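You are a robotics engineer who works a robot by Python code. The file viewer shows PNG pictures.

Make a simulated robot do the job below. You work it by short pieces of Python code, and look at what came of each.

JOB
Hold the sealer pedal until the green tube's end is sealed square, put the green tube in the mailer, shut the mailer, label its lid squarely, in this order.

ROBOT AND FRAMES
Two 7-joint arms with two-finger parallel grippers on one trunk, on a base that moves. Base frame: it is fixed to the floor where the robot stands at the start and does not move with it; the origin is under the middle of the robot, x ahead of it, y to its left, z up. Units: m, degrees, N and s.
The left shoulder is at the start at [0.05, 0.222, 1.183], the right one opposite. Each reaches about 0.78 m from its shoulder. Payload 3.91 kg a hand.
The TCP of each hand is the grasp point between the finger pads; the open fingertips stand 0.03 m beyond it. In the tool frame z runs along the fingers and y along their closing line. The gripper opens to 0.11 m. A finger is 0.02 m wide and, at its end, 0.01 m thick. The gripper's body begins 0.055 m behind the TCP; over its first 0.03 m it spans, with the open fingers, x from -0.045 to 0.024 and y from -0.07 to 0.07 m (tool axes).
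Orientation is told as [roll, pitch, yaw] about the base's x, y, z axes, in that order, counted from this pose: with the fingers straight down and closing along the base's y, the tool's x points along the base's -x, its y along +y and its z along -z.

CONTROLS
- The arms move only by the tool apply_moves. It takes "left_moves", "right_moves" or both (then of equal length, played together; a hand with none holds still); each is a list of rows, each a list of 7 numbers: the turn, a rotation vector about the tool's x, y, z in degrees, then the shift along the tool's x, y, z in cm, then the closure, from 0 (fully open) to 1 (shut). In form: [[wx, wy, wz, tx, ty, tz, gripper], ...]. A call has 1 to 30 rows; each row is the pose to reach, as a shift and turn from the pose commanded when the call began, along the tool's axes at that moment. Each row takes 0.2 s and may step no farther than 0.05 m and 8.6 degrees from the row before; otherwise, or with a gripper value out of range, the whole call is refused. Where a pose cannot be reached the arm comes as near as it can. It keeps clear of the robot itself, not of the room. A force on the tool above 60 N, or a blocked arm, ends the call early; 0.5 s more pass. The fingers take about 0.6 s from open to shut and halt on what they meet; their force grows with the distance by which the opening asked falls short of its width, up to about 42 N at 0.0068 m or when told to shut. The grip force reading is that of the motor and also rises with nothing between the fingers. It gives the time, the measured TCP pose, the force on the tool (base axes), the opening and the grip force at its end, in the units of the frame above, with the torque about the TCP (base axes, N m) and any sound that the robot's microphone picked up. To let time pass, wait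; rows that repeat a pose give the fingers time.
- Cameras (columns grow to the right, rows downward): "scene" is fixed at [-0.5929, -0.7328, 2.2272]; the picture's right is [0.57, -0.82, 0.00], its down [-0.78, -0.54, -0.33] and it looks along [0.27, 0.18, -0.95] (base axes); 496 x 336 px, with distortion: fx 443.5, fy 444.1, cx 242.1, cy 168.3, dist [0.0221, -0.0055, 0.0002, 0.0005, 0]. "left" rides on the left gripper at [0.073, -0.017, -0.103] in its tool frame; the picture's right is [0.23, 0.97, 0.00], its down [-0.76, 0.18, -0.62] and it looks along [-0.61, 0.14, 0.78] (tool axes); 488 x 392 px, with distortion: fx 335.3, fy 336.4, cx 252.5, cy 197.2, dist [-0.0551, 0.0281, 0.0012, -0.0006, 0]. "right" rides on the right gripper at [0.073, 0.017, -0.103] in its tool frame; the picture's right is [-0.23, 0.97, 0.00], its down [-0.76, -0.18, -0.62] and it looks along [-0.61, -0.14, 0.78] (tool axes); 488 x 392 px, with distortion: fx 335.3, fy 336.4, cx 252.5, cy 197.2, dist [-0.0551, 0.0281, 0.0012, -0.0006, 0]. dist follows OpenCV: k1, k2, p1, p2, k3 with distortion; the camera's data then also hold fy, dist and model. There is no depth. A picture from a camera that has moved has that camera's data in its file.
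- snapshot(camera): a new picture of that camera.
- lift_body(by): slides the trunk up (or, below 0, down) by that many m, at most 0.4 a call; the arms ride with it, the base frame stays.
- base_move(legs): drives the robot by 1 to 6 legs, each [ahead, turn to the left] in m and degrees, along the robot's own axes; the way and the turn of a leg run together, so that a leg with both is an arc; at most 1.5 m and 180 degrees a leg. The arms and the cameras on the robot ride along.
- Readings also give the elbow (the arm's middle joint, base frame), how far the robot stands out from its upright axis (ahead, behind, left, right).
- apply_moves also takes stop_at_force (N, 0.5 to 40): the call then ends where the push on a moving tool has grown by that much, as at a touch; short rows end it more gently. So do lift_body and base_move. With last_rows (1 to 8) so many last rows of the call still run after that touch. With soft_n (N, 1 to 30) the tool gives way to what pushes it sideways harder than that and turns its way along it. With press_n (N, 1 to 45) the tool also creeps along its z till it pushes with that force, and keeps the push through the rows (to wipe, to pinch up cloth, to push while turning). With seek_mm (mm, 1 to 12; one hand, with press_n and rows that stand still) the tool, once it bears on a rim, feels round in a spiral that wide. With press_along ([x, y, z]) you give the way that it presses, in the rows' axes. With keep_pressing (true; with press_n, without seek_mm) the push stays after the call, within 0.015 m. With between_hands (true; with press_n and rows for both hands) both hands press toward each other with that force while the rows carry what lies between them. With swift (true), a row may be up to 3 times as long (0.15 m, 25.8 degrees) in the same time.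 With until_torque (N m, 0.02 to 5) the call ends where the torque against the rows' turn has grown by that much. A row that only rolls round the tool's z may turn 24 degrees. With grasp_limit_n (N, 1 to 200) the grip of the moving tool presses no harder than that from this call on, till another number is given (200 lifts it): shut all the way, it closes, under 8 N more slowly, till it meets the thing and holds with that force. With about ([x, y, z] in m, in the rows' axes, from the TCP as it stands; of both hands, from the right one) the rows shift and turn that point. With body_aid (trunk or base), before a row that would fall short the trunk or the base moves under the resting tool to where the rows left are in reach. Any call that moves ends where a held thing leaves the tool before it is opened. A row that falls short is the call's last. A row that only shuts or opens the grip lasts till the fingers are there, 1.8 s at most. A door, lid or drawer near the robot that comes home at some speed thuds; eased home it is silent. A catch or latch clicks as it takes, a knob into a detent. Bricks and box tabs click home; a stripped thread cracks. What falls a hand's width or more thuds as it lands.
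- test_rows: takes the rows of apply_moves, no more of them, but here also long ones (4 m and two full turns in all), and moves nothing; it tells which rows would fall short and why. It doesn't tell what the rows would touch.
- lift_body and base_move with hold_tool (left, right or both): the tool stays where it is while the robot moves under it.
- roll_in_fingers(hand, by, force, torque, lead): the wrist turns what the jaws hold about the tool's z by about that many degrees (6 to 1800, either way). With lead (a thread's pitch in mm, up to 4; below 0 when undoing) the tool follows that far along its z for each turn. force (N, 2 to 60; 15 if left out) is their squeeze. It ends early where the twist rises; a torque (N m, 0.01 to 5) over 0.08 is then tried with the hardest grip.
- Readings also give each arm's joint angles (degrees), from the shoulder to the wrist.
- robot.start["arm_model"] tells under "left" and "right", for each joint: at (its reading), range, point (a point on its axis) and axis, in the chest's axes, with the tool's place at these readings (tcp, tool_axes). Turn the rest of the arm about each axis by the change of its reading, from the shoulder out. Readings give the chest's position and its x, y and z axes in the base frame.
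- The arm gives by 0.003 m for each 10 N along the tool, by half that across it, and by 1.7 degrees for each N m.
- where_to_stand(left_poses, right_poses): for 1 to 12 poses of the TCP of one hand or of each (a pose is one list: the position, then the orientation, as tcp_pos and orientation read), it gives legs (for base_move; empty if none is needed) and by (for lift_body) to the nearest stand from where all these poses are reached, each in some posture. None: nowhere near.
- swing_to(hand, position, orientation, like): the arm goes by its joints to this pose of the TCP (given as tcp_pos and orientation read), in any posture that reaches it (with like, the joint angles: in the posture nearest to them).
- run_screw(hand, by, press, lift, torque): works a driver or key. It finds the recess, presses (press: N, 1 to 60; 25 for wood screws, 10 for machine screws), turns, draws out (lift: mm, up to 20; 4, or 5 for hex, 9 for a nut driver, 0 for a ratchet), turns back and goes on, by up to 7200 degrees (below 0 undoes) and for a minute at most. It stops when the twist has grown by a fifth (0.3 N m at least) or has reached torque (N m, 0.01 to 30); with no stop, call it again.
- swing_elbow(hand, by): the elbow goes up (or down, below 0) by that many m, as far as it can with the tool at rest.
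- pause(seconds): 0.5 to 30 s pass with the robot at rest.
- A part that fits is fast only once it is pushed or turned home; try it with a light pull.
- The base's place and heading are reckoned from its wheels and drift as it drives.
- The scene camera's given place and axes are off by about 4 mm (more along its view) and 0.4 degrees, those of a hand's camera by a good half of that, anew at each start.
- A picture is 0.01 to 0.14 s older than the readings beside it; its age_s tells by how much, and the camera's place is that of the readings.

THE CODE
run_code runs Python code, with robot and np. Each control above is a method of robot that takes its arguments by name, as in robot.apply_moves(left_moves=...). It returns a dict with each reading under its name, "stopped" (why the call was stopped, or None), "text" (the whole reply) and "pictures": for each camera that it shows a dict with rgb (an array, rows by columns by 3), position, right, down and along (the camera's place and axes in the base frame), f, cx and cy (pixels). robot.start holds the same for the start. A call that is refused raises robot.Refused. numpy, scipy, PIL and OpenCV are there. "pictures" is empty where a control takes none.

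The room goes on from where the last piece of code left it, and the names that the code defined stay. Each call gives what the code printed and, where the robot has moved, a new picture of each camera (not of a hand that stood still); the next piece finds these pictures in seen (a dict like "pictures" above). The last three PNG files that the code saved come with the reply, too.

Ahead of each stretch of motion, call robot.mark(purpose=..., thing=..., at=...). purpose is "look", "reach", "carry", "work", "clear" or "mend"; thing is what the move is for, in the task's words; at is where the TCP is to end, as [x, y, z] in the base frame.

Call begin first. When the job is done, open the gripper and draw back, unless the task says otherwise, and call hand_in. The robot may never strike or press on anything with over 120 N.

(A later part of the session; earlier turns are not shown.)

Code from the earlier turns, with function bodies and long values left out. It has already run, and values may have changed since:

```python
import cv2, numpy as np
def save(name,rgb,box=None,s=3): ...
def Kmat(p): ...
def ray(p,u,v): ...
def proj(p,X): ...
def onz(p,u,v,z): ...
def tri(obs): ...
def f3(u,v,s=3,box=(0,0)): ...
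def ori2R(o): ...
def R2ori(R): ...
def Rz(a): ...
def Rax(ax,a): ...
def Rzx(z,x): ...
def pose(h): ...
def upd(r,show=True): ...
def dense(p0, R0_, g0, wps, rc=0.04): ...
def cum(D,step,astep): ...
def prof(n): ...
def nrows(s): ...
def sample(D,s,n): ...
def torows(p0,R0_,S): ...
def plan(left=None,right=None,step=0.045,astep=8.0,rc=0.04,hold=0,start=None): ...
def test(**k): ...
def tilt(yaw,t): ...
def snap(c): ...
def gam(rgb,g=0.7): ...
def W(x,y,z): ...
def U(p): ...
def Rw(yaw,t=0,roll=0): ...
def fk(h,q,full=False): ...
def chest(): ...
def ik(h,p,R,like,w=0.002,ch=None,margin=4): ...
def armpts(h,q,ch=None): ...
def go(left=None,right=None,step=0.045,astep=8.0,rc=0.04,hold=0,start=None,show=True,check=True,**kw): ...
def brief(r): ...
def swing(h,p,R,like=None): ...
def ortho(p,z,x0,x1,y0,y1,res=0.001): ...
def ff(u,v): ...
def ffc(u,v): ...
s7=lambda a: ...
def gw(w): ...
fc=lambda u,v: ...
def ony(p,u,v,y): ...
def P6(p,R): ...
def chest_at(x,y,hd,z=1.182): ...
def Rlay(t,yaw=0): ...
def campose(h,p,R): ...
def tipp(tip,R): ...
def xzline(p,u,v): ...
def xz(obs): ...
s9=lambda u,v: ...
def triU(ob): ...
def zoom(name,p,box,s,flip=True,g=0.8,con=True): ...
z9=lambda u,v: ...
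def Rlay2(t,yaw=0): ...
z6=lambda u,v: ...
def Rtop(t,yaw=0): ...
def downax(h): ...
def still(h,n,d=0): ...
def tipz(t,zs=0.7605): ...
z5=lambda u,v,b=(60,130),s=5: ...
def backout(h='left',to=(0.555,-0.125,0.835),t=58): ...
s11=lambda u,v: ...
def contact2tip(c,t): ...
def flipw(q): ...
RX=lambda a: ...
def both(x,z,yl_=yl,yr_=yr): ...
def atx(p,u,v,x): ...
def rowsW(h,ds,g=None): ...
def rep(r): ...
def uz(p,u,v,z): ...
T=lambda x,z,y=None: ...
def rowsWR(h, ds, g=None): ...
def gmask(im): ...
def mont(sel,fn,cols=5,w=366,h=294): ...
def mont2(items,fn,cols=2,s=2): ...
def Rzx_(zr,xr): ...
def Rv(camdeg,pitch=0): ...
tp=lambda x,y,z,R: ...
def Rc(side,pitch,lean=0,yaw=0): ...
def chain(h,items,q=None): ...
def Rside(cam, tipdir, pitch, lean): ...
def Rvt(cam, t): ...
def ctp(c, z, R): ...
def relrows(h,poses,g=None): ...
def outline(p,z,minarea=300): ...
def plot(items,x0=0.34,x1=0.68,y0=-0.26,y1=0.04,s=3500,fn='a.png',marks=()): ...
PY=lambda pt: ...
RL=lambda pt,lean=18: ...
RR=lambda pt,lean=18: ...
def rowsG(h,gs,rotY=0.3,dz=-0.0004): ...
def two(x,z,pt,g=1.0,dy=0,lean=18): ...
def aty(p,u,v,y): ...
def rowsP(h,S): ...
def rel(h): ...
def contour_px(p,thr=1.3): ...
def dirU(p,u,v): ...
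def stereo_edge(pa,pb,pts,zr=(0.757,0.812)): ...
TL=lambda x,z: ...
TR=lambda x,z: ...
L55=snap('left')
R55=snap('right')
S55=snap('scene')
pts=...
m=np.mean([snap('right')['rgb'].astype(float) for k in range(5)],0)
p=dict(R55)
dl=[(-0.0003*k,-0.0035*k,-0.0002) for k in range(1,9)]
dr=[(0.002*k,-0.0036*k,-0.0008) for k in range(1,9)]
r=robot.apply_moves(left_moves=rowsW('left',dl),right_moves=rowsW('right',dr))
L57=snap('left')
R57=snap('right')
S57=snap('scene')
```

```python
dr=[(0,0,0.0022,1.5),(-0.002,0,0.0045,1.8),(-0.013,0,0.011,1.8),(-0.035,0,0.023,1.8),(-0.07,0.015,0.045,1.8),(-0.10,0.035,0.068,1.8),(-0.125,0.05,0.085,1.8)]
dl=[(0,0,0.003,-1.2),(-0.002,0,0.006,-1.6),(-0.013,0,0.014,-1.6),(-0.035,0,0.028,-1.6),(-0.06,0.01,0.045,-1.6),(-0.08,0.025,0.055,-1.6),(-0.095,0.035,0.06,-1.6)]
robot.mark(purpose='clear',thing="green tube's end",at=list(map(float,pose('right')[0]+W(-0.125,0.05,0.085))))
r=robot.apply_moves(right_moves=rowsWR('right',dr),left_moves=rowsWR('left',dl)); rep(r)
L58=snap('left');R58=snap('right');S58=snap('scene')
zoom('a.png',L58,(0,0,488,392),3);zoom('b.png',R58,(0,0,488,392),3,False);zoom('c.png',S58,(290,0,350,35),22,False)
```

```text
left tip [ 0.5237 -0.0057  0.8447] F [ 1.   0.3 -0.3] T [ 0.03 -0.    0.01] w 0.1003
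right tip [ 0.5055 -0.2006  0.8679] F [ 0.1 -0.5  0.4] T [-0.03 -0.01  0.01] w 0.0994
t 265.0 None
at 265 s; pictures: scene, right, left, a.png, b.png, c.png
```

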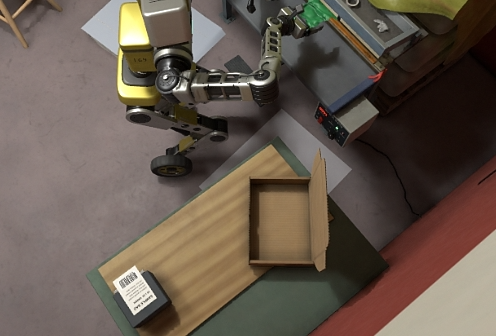

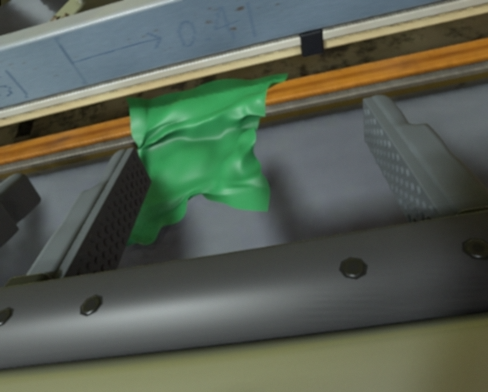

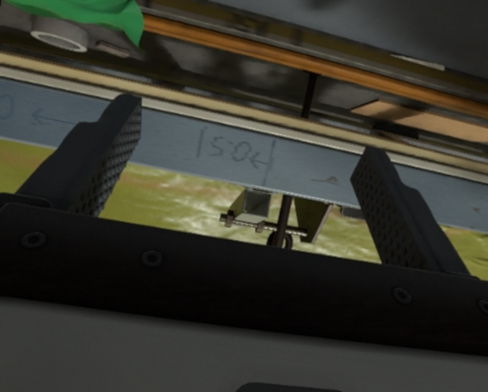

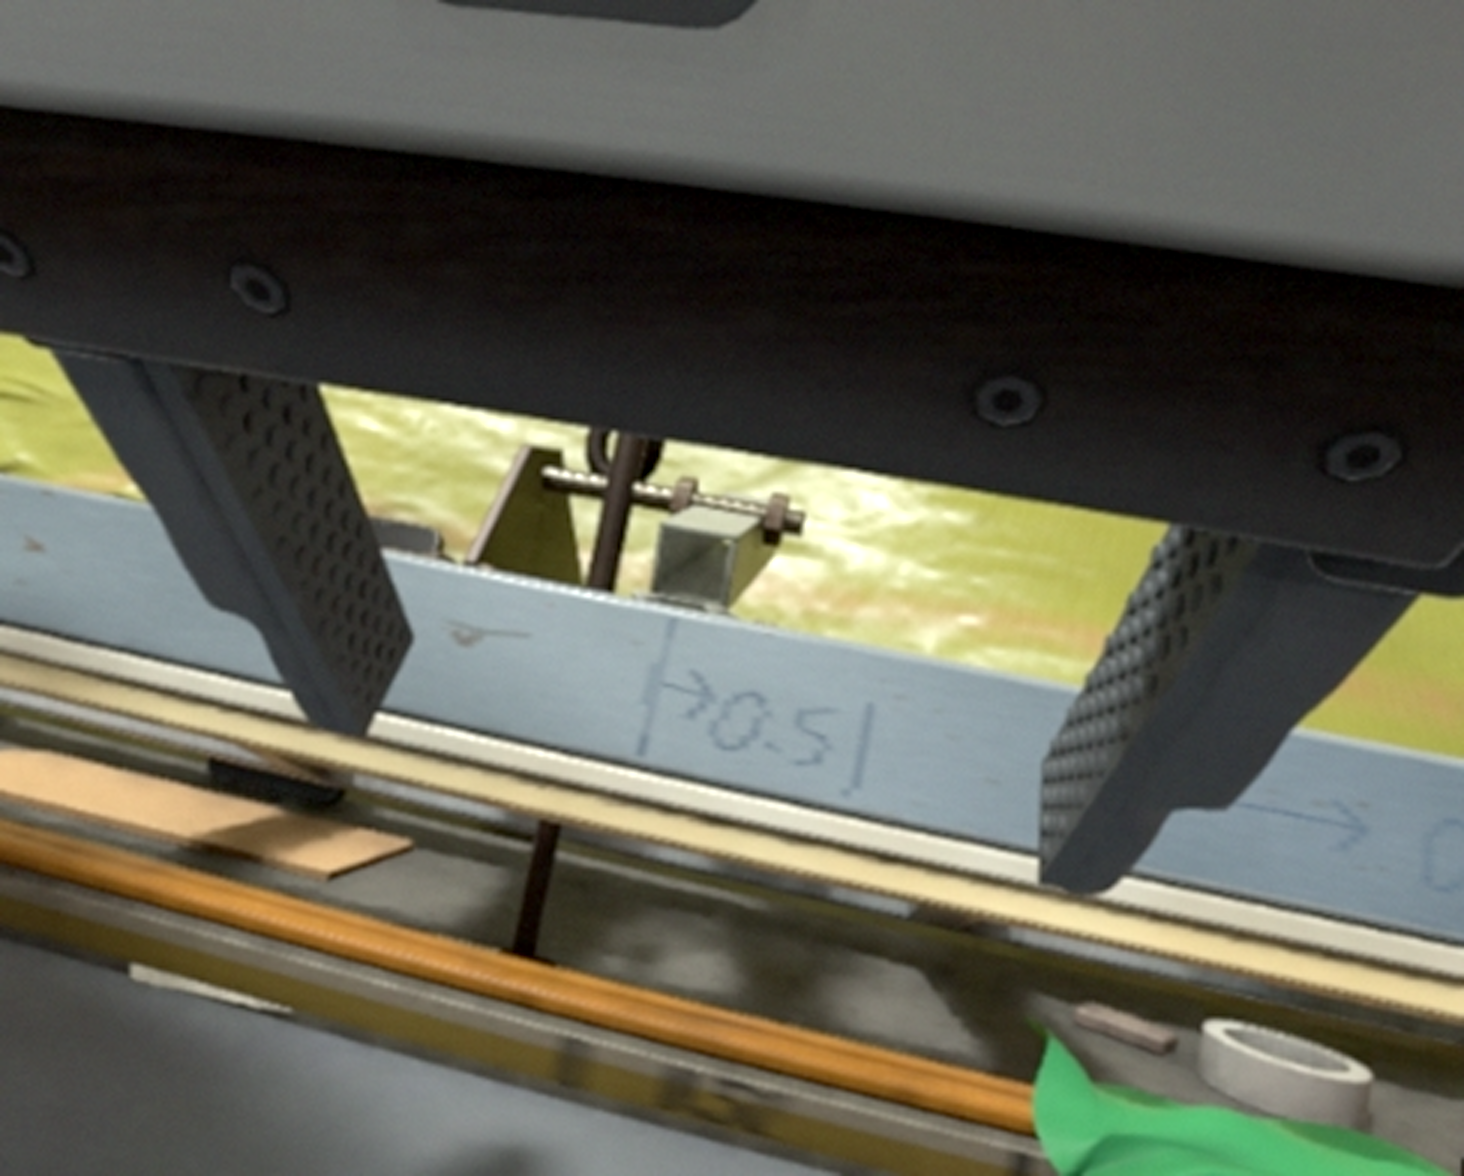

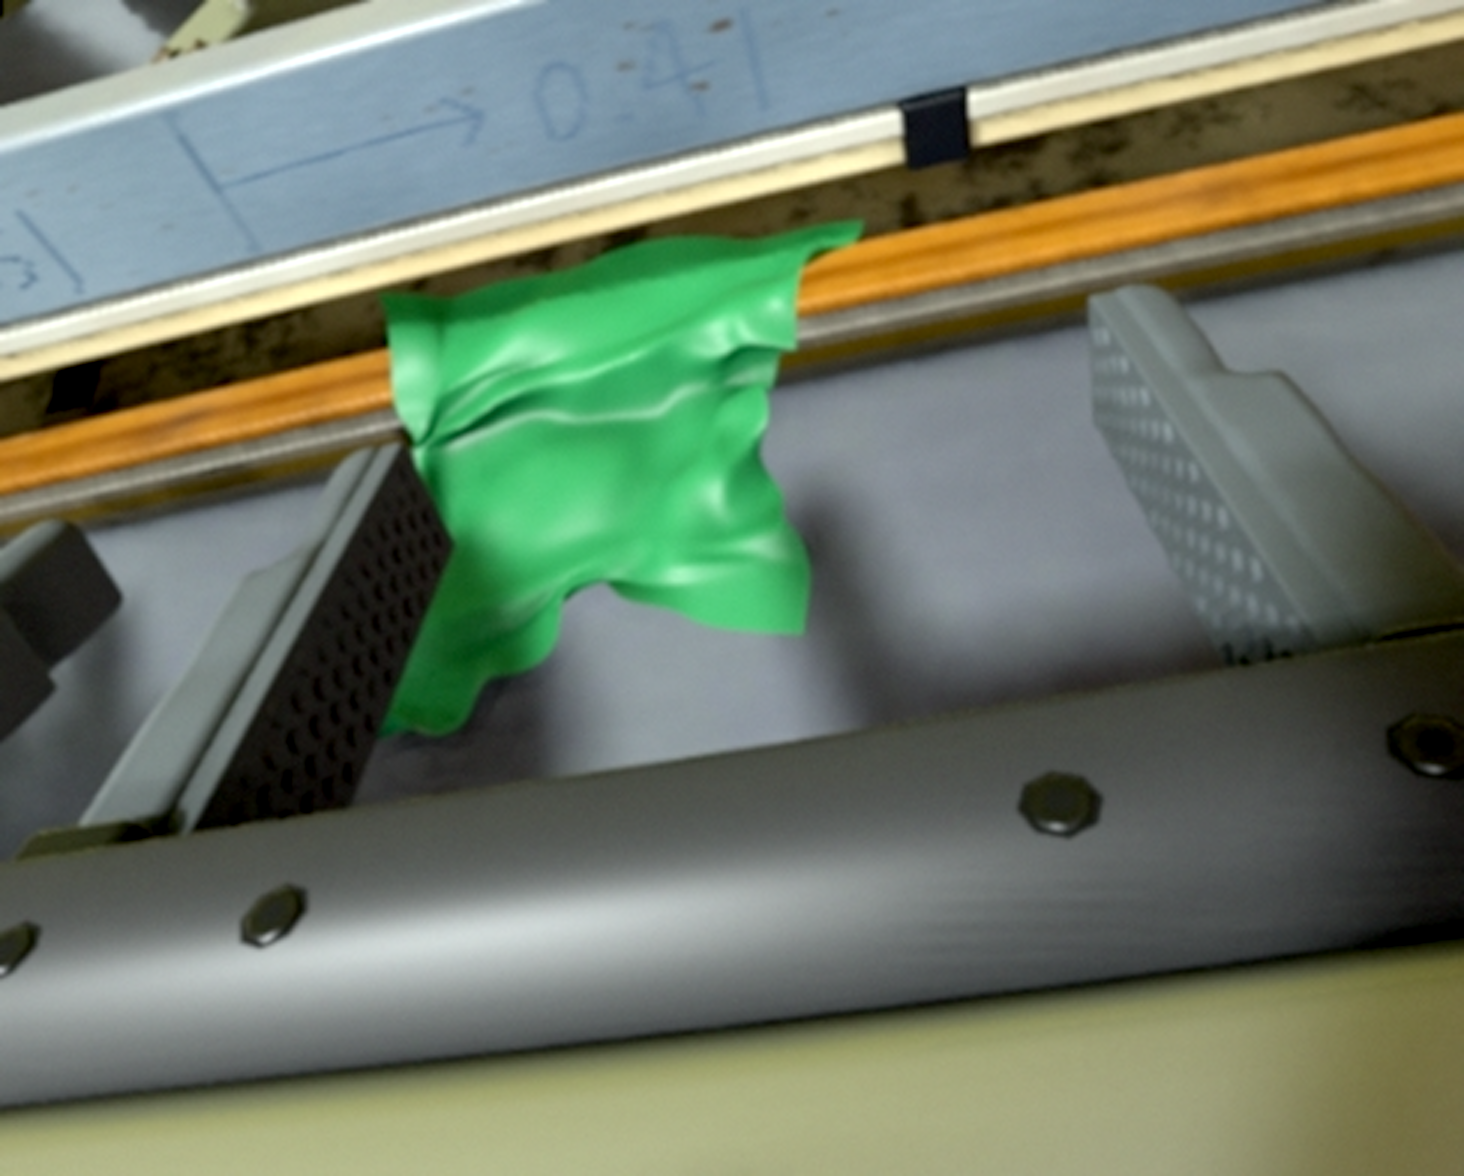

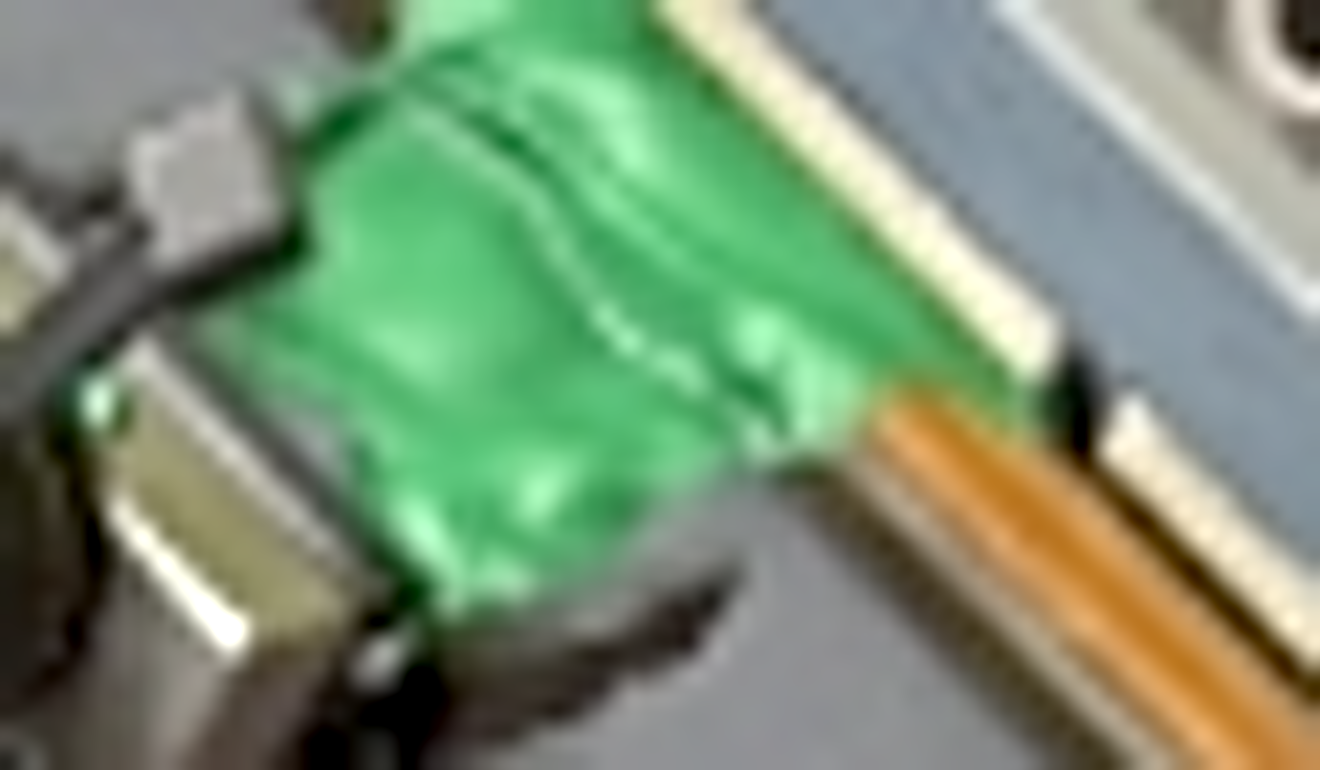

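```python
pts=[(381,294),(440,298),(500,285),(570,268),(630,245),(690,235),(750,240),(800,230),(863,220),(858,242),(805,268),(797,310),(795,345),(388,352),(393,400),(420,440)]
for pt in pts: print(pt,uz(R58,pt[0]/3,pt[1]/3,0.78),uz(R58,pt[0]/3,pt[1]/3,0.787))
print('strip',uz(R58,950/3,228/3,0.779),uz(R58,950/3,282/3,0.779),uz(R58,300/3,370/3,0.779),uz(R58,300/3,428/3,0.779))
print('corner+',triU([(R58,381/3,294/3),(L58,*ff(1030,1020))]),triU([(R58,381/3,294/3),(L58,*ff(1048,1032))]))
for pt,s in zip(pts[1:7],stereo_edge(R58,L58,[(u/3,v/3) for u,v in pts[1:7]])): print(pt,[np.round(x,4) for x in s])
m=np.mean([snap('right')['rgb'].astype(float) for k in range(5)],0); p=dict(R58); p['rgb']=m.astype(np.uint8)
zoom('a.png',p,(110,55,310,175),7,False)
plot([(outline(R58,0.781),'blue')],x0=0.48,x1=0.68,y0=-0.28,y1=0.0,s=4500,fn='b.png')
```

```text
(381, 294) [ 0.6499 -0.0758  0.78  ] [ 0.6421 -0.0805  0.787 ]
(440, 298) [ 0.642  -0.0962  0.78  ] [ 0.6345 -0.1002  0.787 ]
(500, 285) [ 0.6414 -0.1158  0.78  ] [ 0.6339 -0.1192  0.787 ]
(570, 268) [ 0.6414 -0.1381  0.78  ] [ 0.6339 -0.1407  0.787 ]
(630, 245) [ 0.6448 -0.1569  0.78  ] [ 0.6372 -0.1589  0.787 ]
(690, 235) [ 0.6431 -0.1752  0.78  ] [ 0.6356 -0.1766  0.787 ]
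(750, 240) [ 0.6356 -0.1926  0.78  ] [ 0.6283 -0.1934  0.787 ]
(800, 230) [ 0.635  -0.2072  0.78  ] [ 0.6277 -0.2075  0.787 ]
(863, 220) [ 0.6334 -0.2251  0.78  ] [ 0.6261 -0.2249  0.787 ]
(858, 242) [ 0.6256 -0.2226  0.78  ] [ 0.6186 -0.2224  0.787 ]
(805, 268) [ 0.6204 -0.2068  0.78  ] [ 0.6136 -0.2072  0.787 ]
(797, 310) [ 0.6061 -0.2029  0.78  ] [ 0.5998 -0.2034  0.787 ]
(795, 345) [ 0.5943 -0.2009  0.78  ] [ 0.5884 -0.2015  0.787 ]
(388, 352) [ 0.6254 -0.0802  0.78  ] [ 0.6184 -0.0848  0.787 ]
(393, 400) [ 0.6066 -0.0834  0.78  ] [ 0.6003 -0.0878  0.787 ]
(420, 440) [ 0.59  -0.093  0.78 ] [ 0.5843 -0.0971  0.787 ]
strip [ 0.6242 -0.248   0.779 ] [ 0.6052 -0.2444  0.779 ] [ 0.6277 -0.0499  0.779 ] [ 0.6051 -0.0528  0.779 ]
corner+ (array([ 0.6362, -0.0846,  0.7908]), 0.0014) (array([ 0.6331, -0.0872,  0.7914]), 0.0035)
(440, 298) [array([ 0.6387, -0.098 ,  0.7831]), array([ 0.6499, -0.092 ,  0.7727])]
(500, 285) [array([ 0.6447, -0.1142,  0.7768])]
(570, 268) [array([ 0.6438, -0.1372,  0.7777])]
(630, 245) [array([ 0.6477, -0.1562,  0.7774])]
(690, 235) [array([ 0.6443, -0.175 ,  0.7789]), array([ 0.6634, -0.1715,  0.7612])]
(750, 240) []
at 265 s; pictures: a.png, b.png
```

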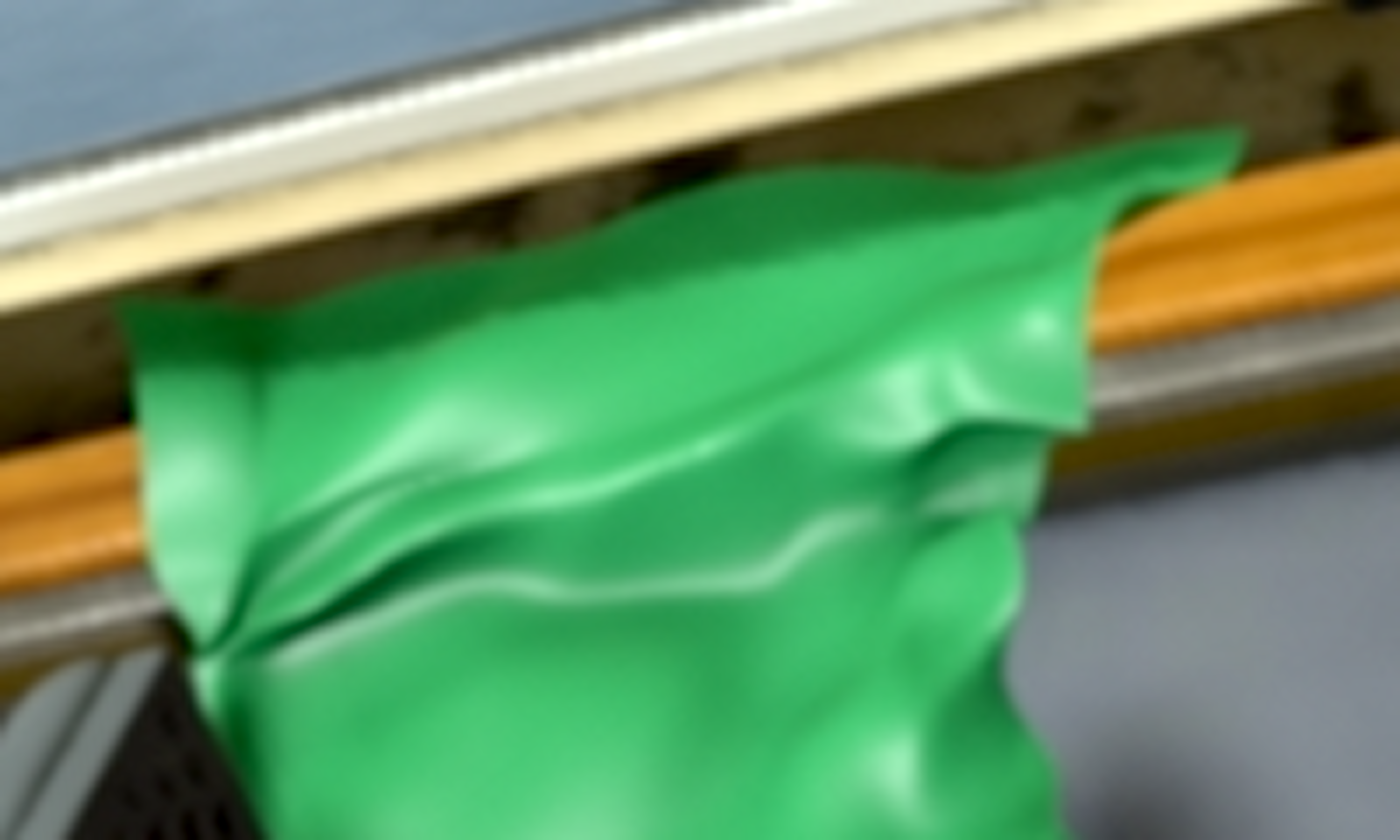

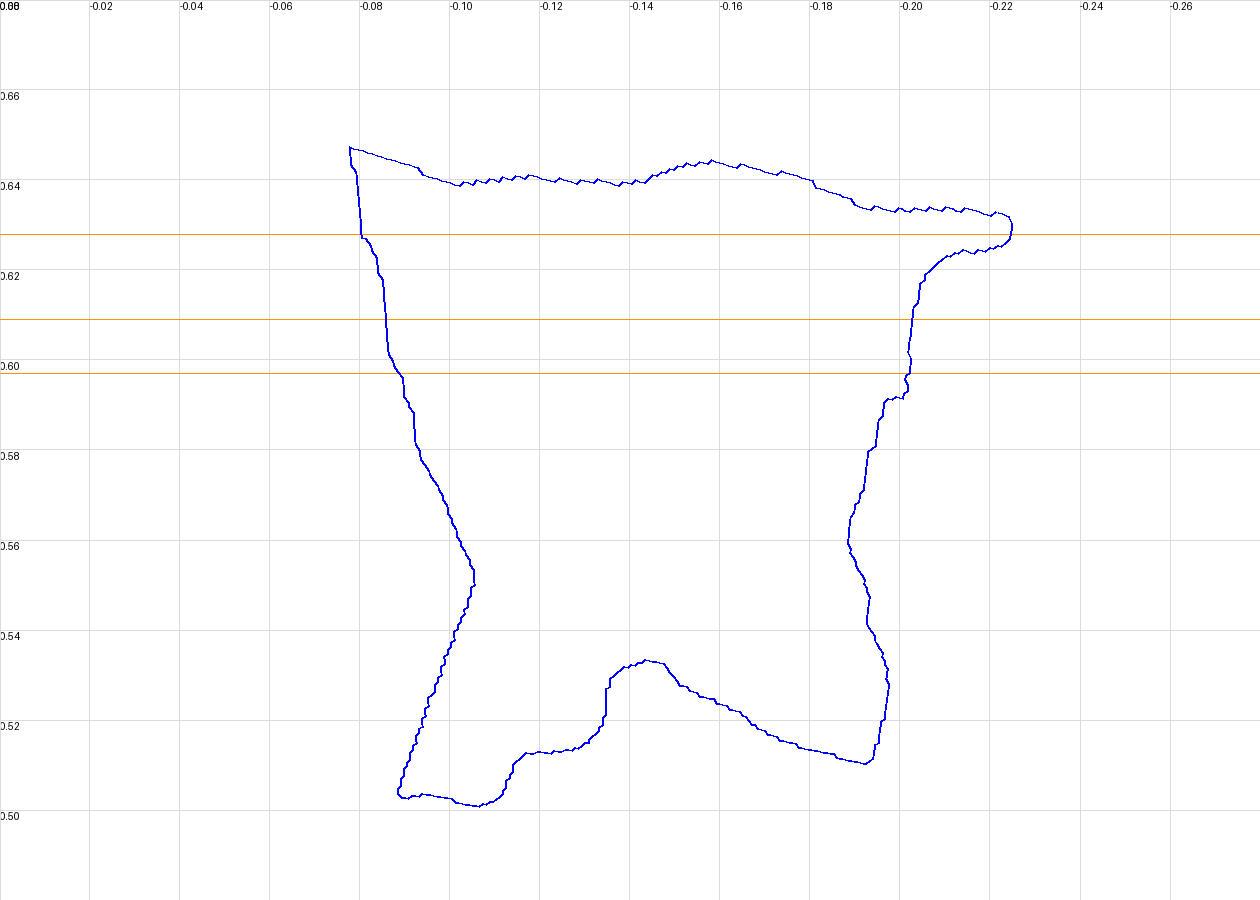

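```python
yl=-0.040; yr=-0.246
robot.mark(purpose='reach',thing="green tube's end",at=list(map(float,TR(0.62,0.7935)[0])))
r=go(left=[TL(0.582,0.8135),TL(0.599,0.8015),TL(0.6185,0.7925)],right=[TR(0.582,0.8135),TR(0.600,0.8025),TR(0.6205,0.7935)],step=0.025,rc=0.004); rep(r)
L59=snap('left');R59=snap('right')
zoom('a.png',L59,(0,0,488,392),3);zoom('b.png',R59,(0,0,488,392),3,False)
```

```text
t 267.6 stopped: None
left U [ 0.594  -0.0407  0.8084] ori [  2.9 -57.9  -2.4] F [ 0.  -0.7 -0.6] w 0.1003 g 0.0 q [97.6, 47.1, -113.5, 113.6, -148.7, 89.5, -70.2]
right U [ 0.5918 -0.2424  0.8067] ori [   3.9   65.1 -176.2] F [-1.  -0.3 -0.3] w 0.0994 g 0.1 q [93.7, 0.3, -116.7, 64.5, -152.5, 24.2, 87.0]
left tip [ 0.6194 -0.0402  0.7925] F [ 0.  -0.7 -0.6] T [ 0.06 -0.02  0.  ] w 0.1003
right tip [ 0.6191 -0.2426  0.7941] F [-1.  -0.3 -0.3] T [-0.01 -0.   -0.03] w 0.0994
t 267.6 None
at 268 s; pictures: scene, right, left, a.png, b.png
```

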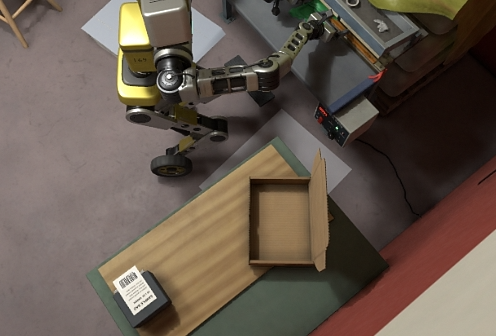

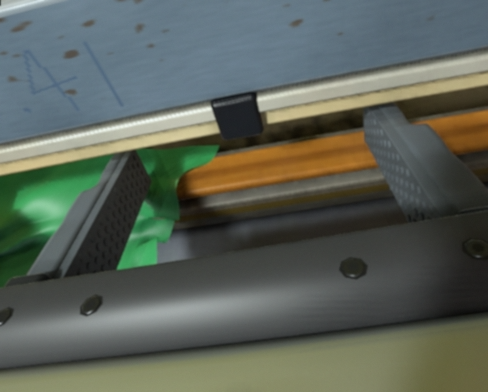

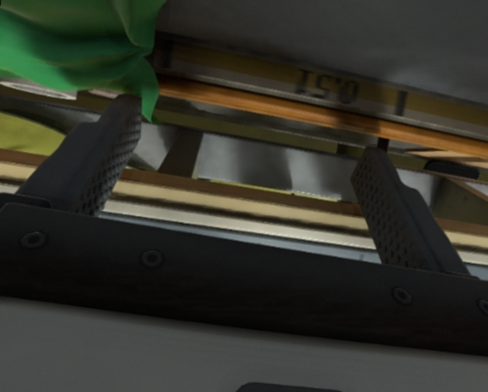

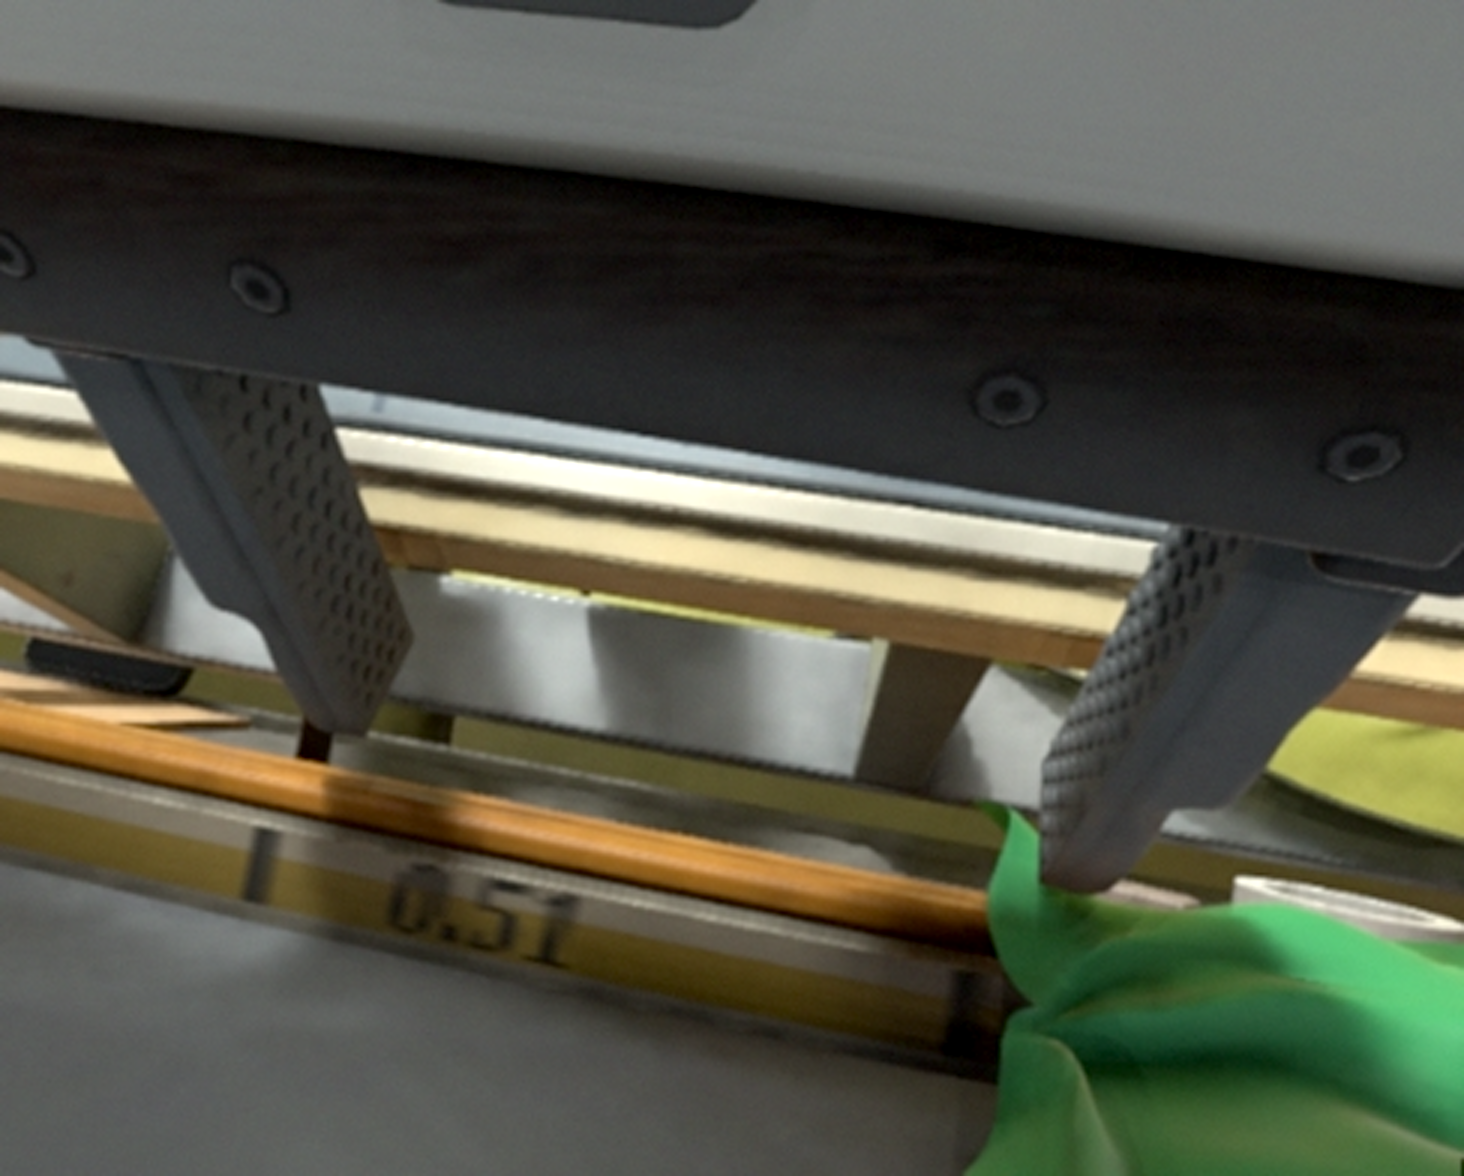

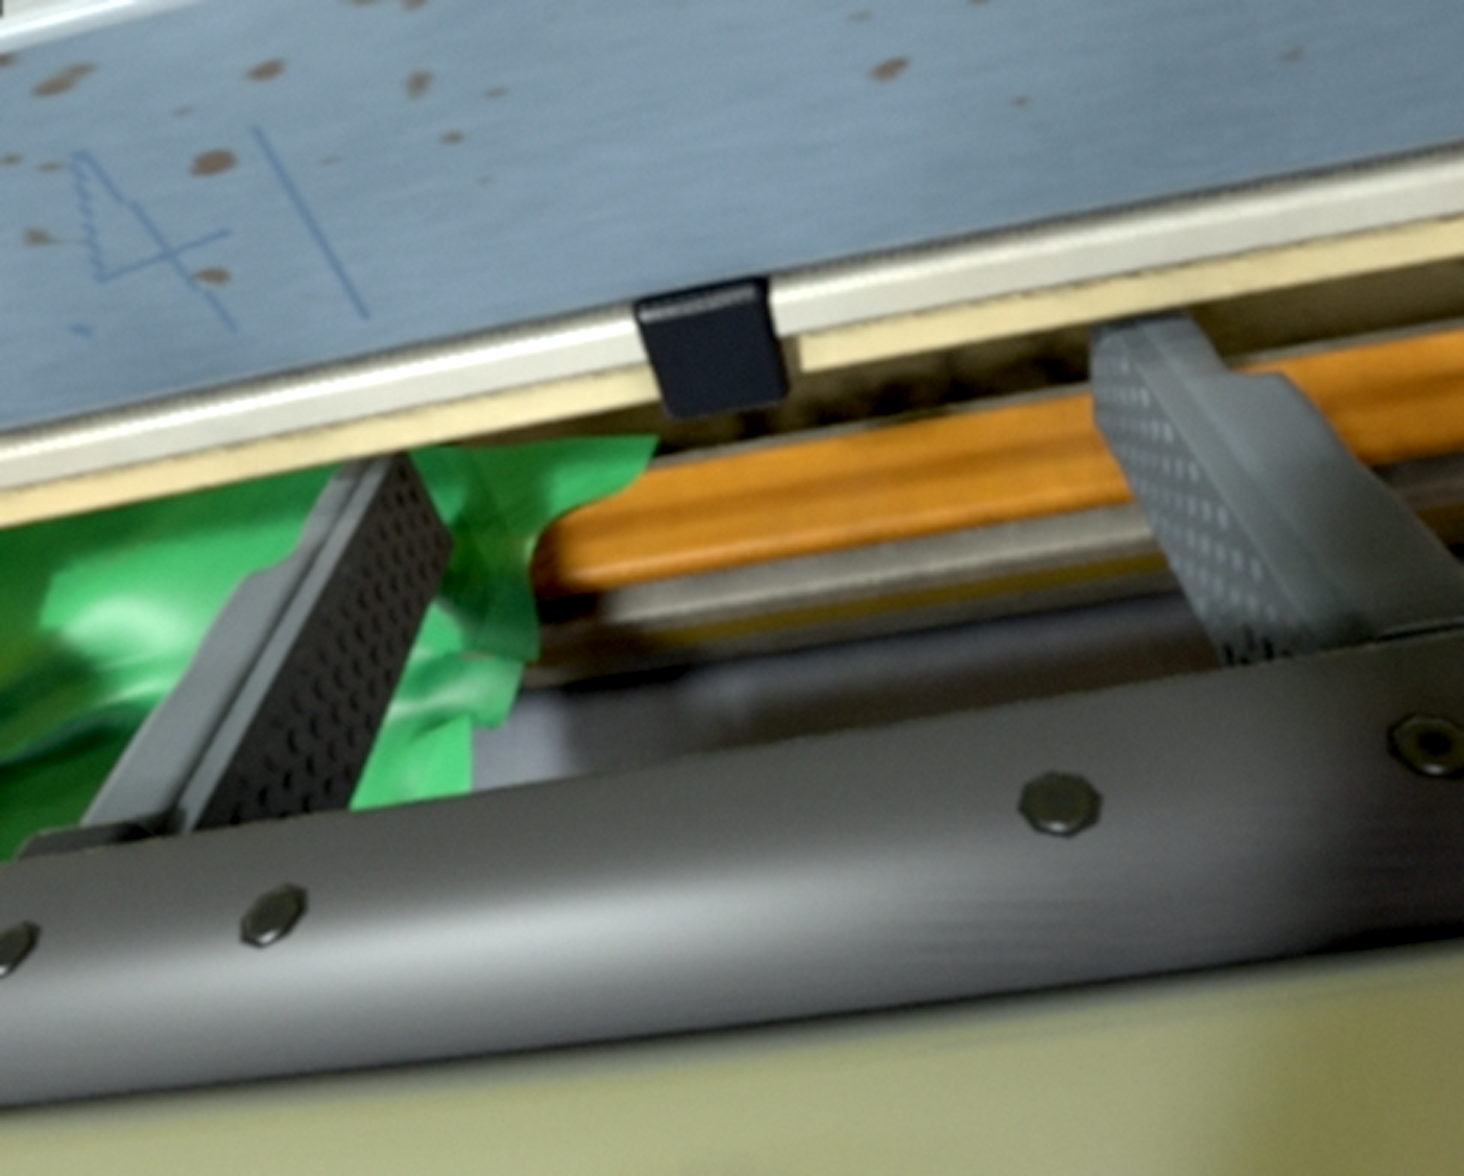

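```python
robot.mark(purpose='work',thing="green tube's end",at=list(map(float,pose('left')[0]+W(0,0.01,-0.004))))
r=robot.apply_moves(right_moves=rowsW('right',[(0,0,-0.003),(0,0,-0.004)]),press_n=9,press_along=downax('right'),keep_pressing=True)
upd(r,False)
ds=[(0,0,-0.002),(0,0,-0.003),(0,0,-0.003)]+[(0,0.003*k,-0.003) for k in range(1,5)]
r=robot.apply_moves(left_moves=rowsW('left',ds),press_n=9,press_along=downax('left'),keep_pressing=True); rep(r)
L60=snap('left');R60=snap('right')
zoom('a.png',L60,(0,0,488,392),3);zoom('b.png',R60,(0,0,488,392),3,False)
```

```text
left tip [ 0.617  -0.0323  0.7879] F [-0.2 -3.3  8.7] T [-0.52 -0.19 -0.07] w 0.1003
right tip [ 0.6197 -0.2445  0.7888] F [-0.4  0.3  9.3] T [ 0.5  -0.2   0.03] w 0.0999
t 270.2 None
at 270 s; pictures: scene, right, left, a.png, b.png
```

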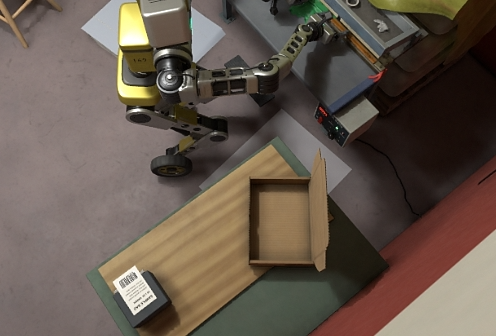

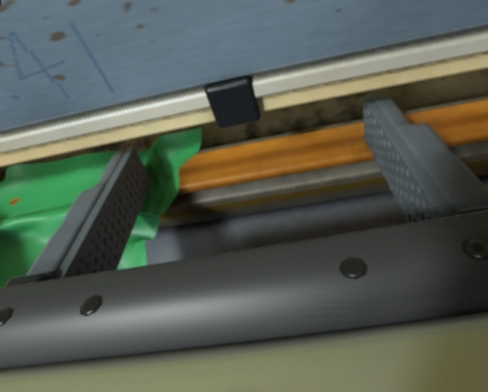

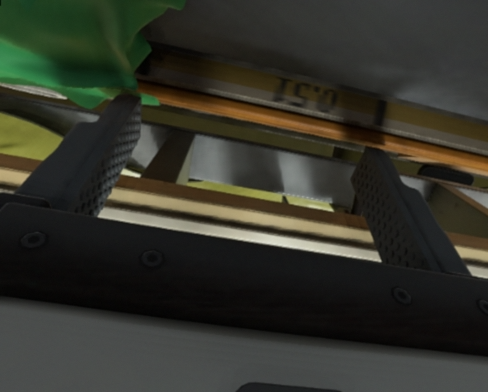

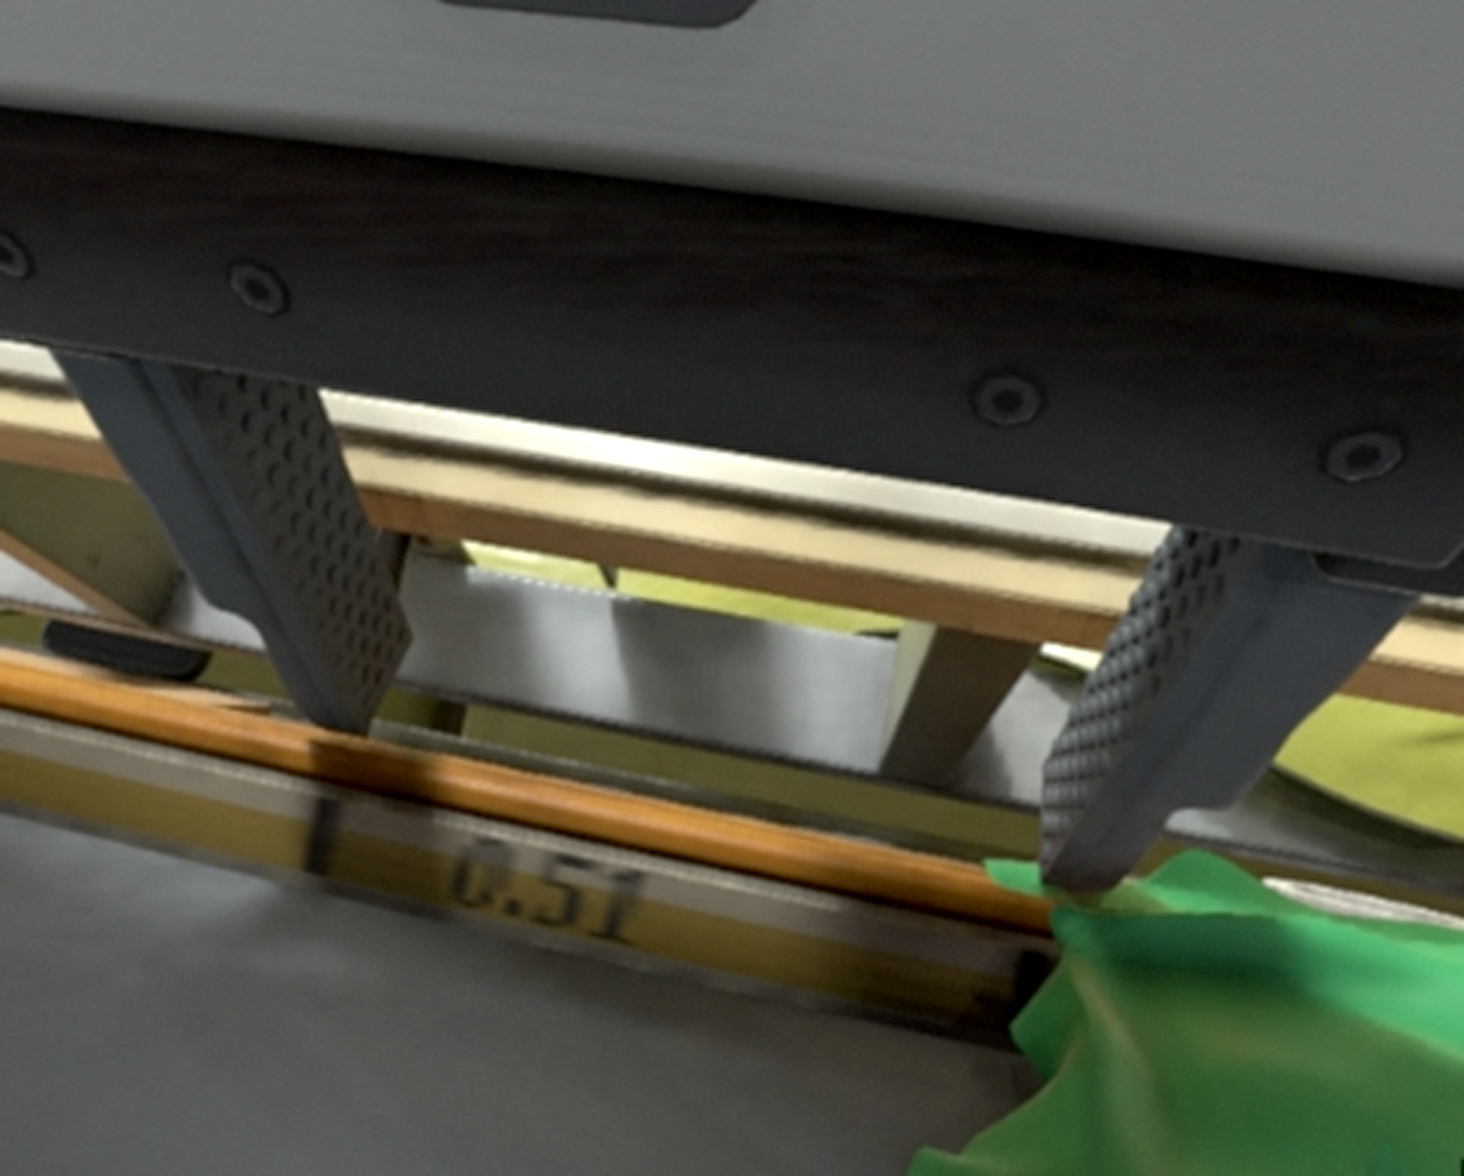

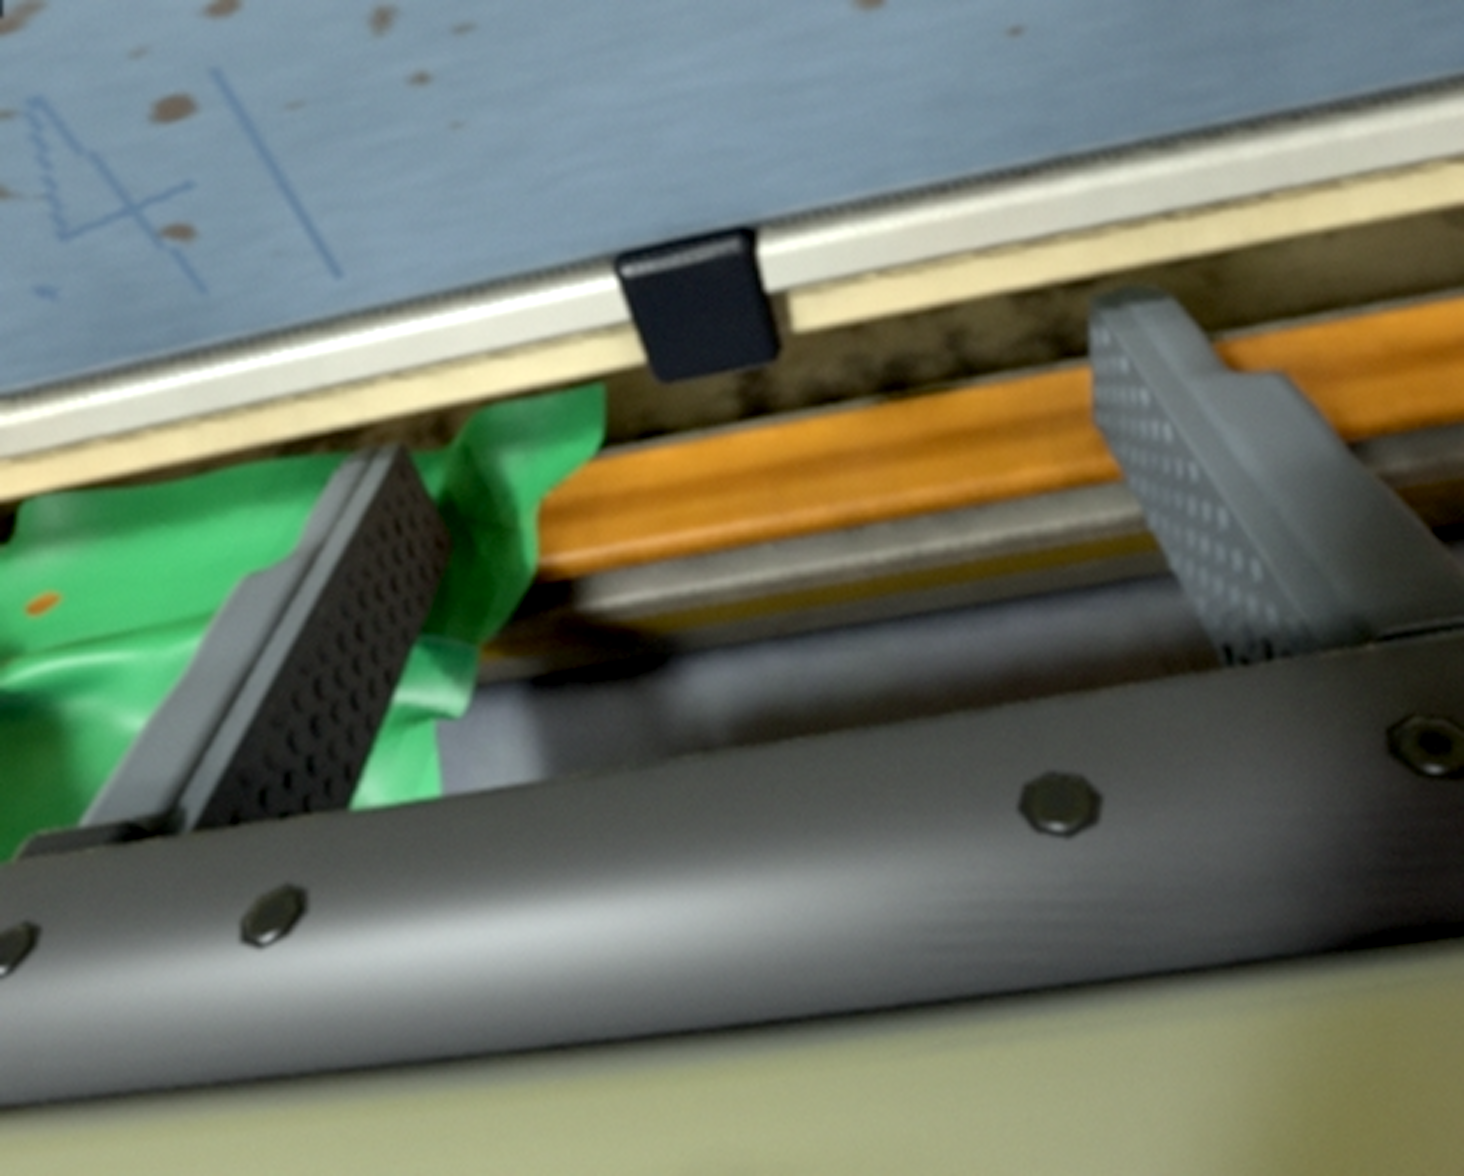

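```python
ds=[(0,-0.004*k,0) for k in range(1,7)]
robot.mark(purpose='work',thing="green tube's end",at=list(map(float,pose('right')[0]+W(0,-0.022,0))))
r=robot.apply_moves(right_moves=rowsW('right',ds),press_n=7,press_along=downax('right'),keep_pressing=True); rep(r)
L61=snap('left');R61=snap('right');S61=snap('scene')
zoom('a.png',L61,(0,0,488,392),3);zoom('b.png',R61,(0,0,488,392),3,False);zoom('c.png',S61,(290,0,350,35),22,False)
```

```text
left tip [ 0.6171 -0.0322  0.7879] F [-0.4 -3.7  8.6] T [-0.54 -0.19 -0.09] w 0.1003
right tip [ 0.6199 -0.2636  0.7877] F [0.  3.8 6.9] T [ 0.43 -0.17  0.08] w 0.0999
t 271.9 None
at 272 s; pictures: scene, right, a.png, b.png, c.png
```

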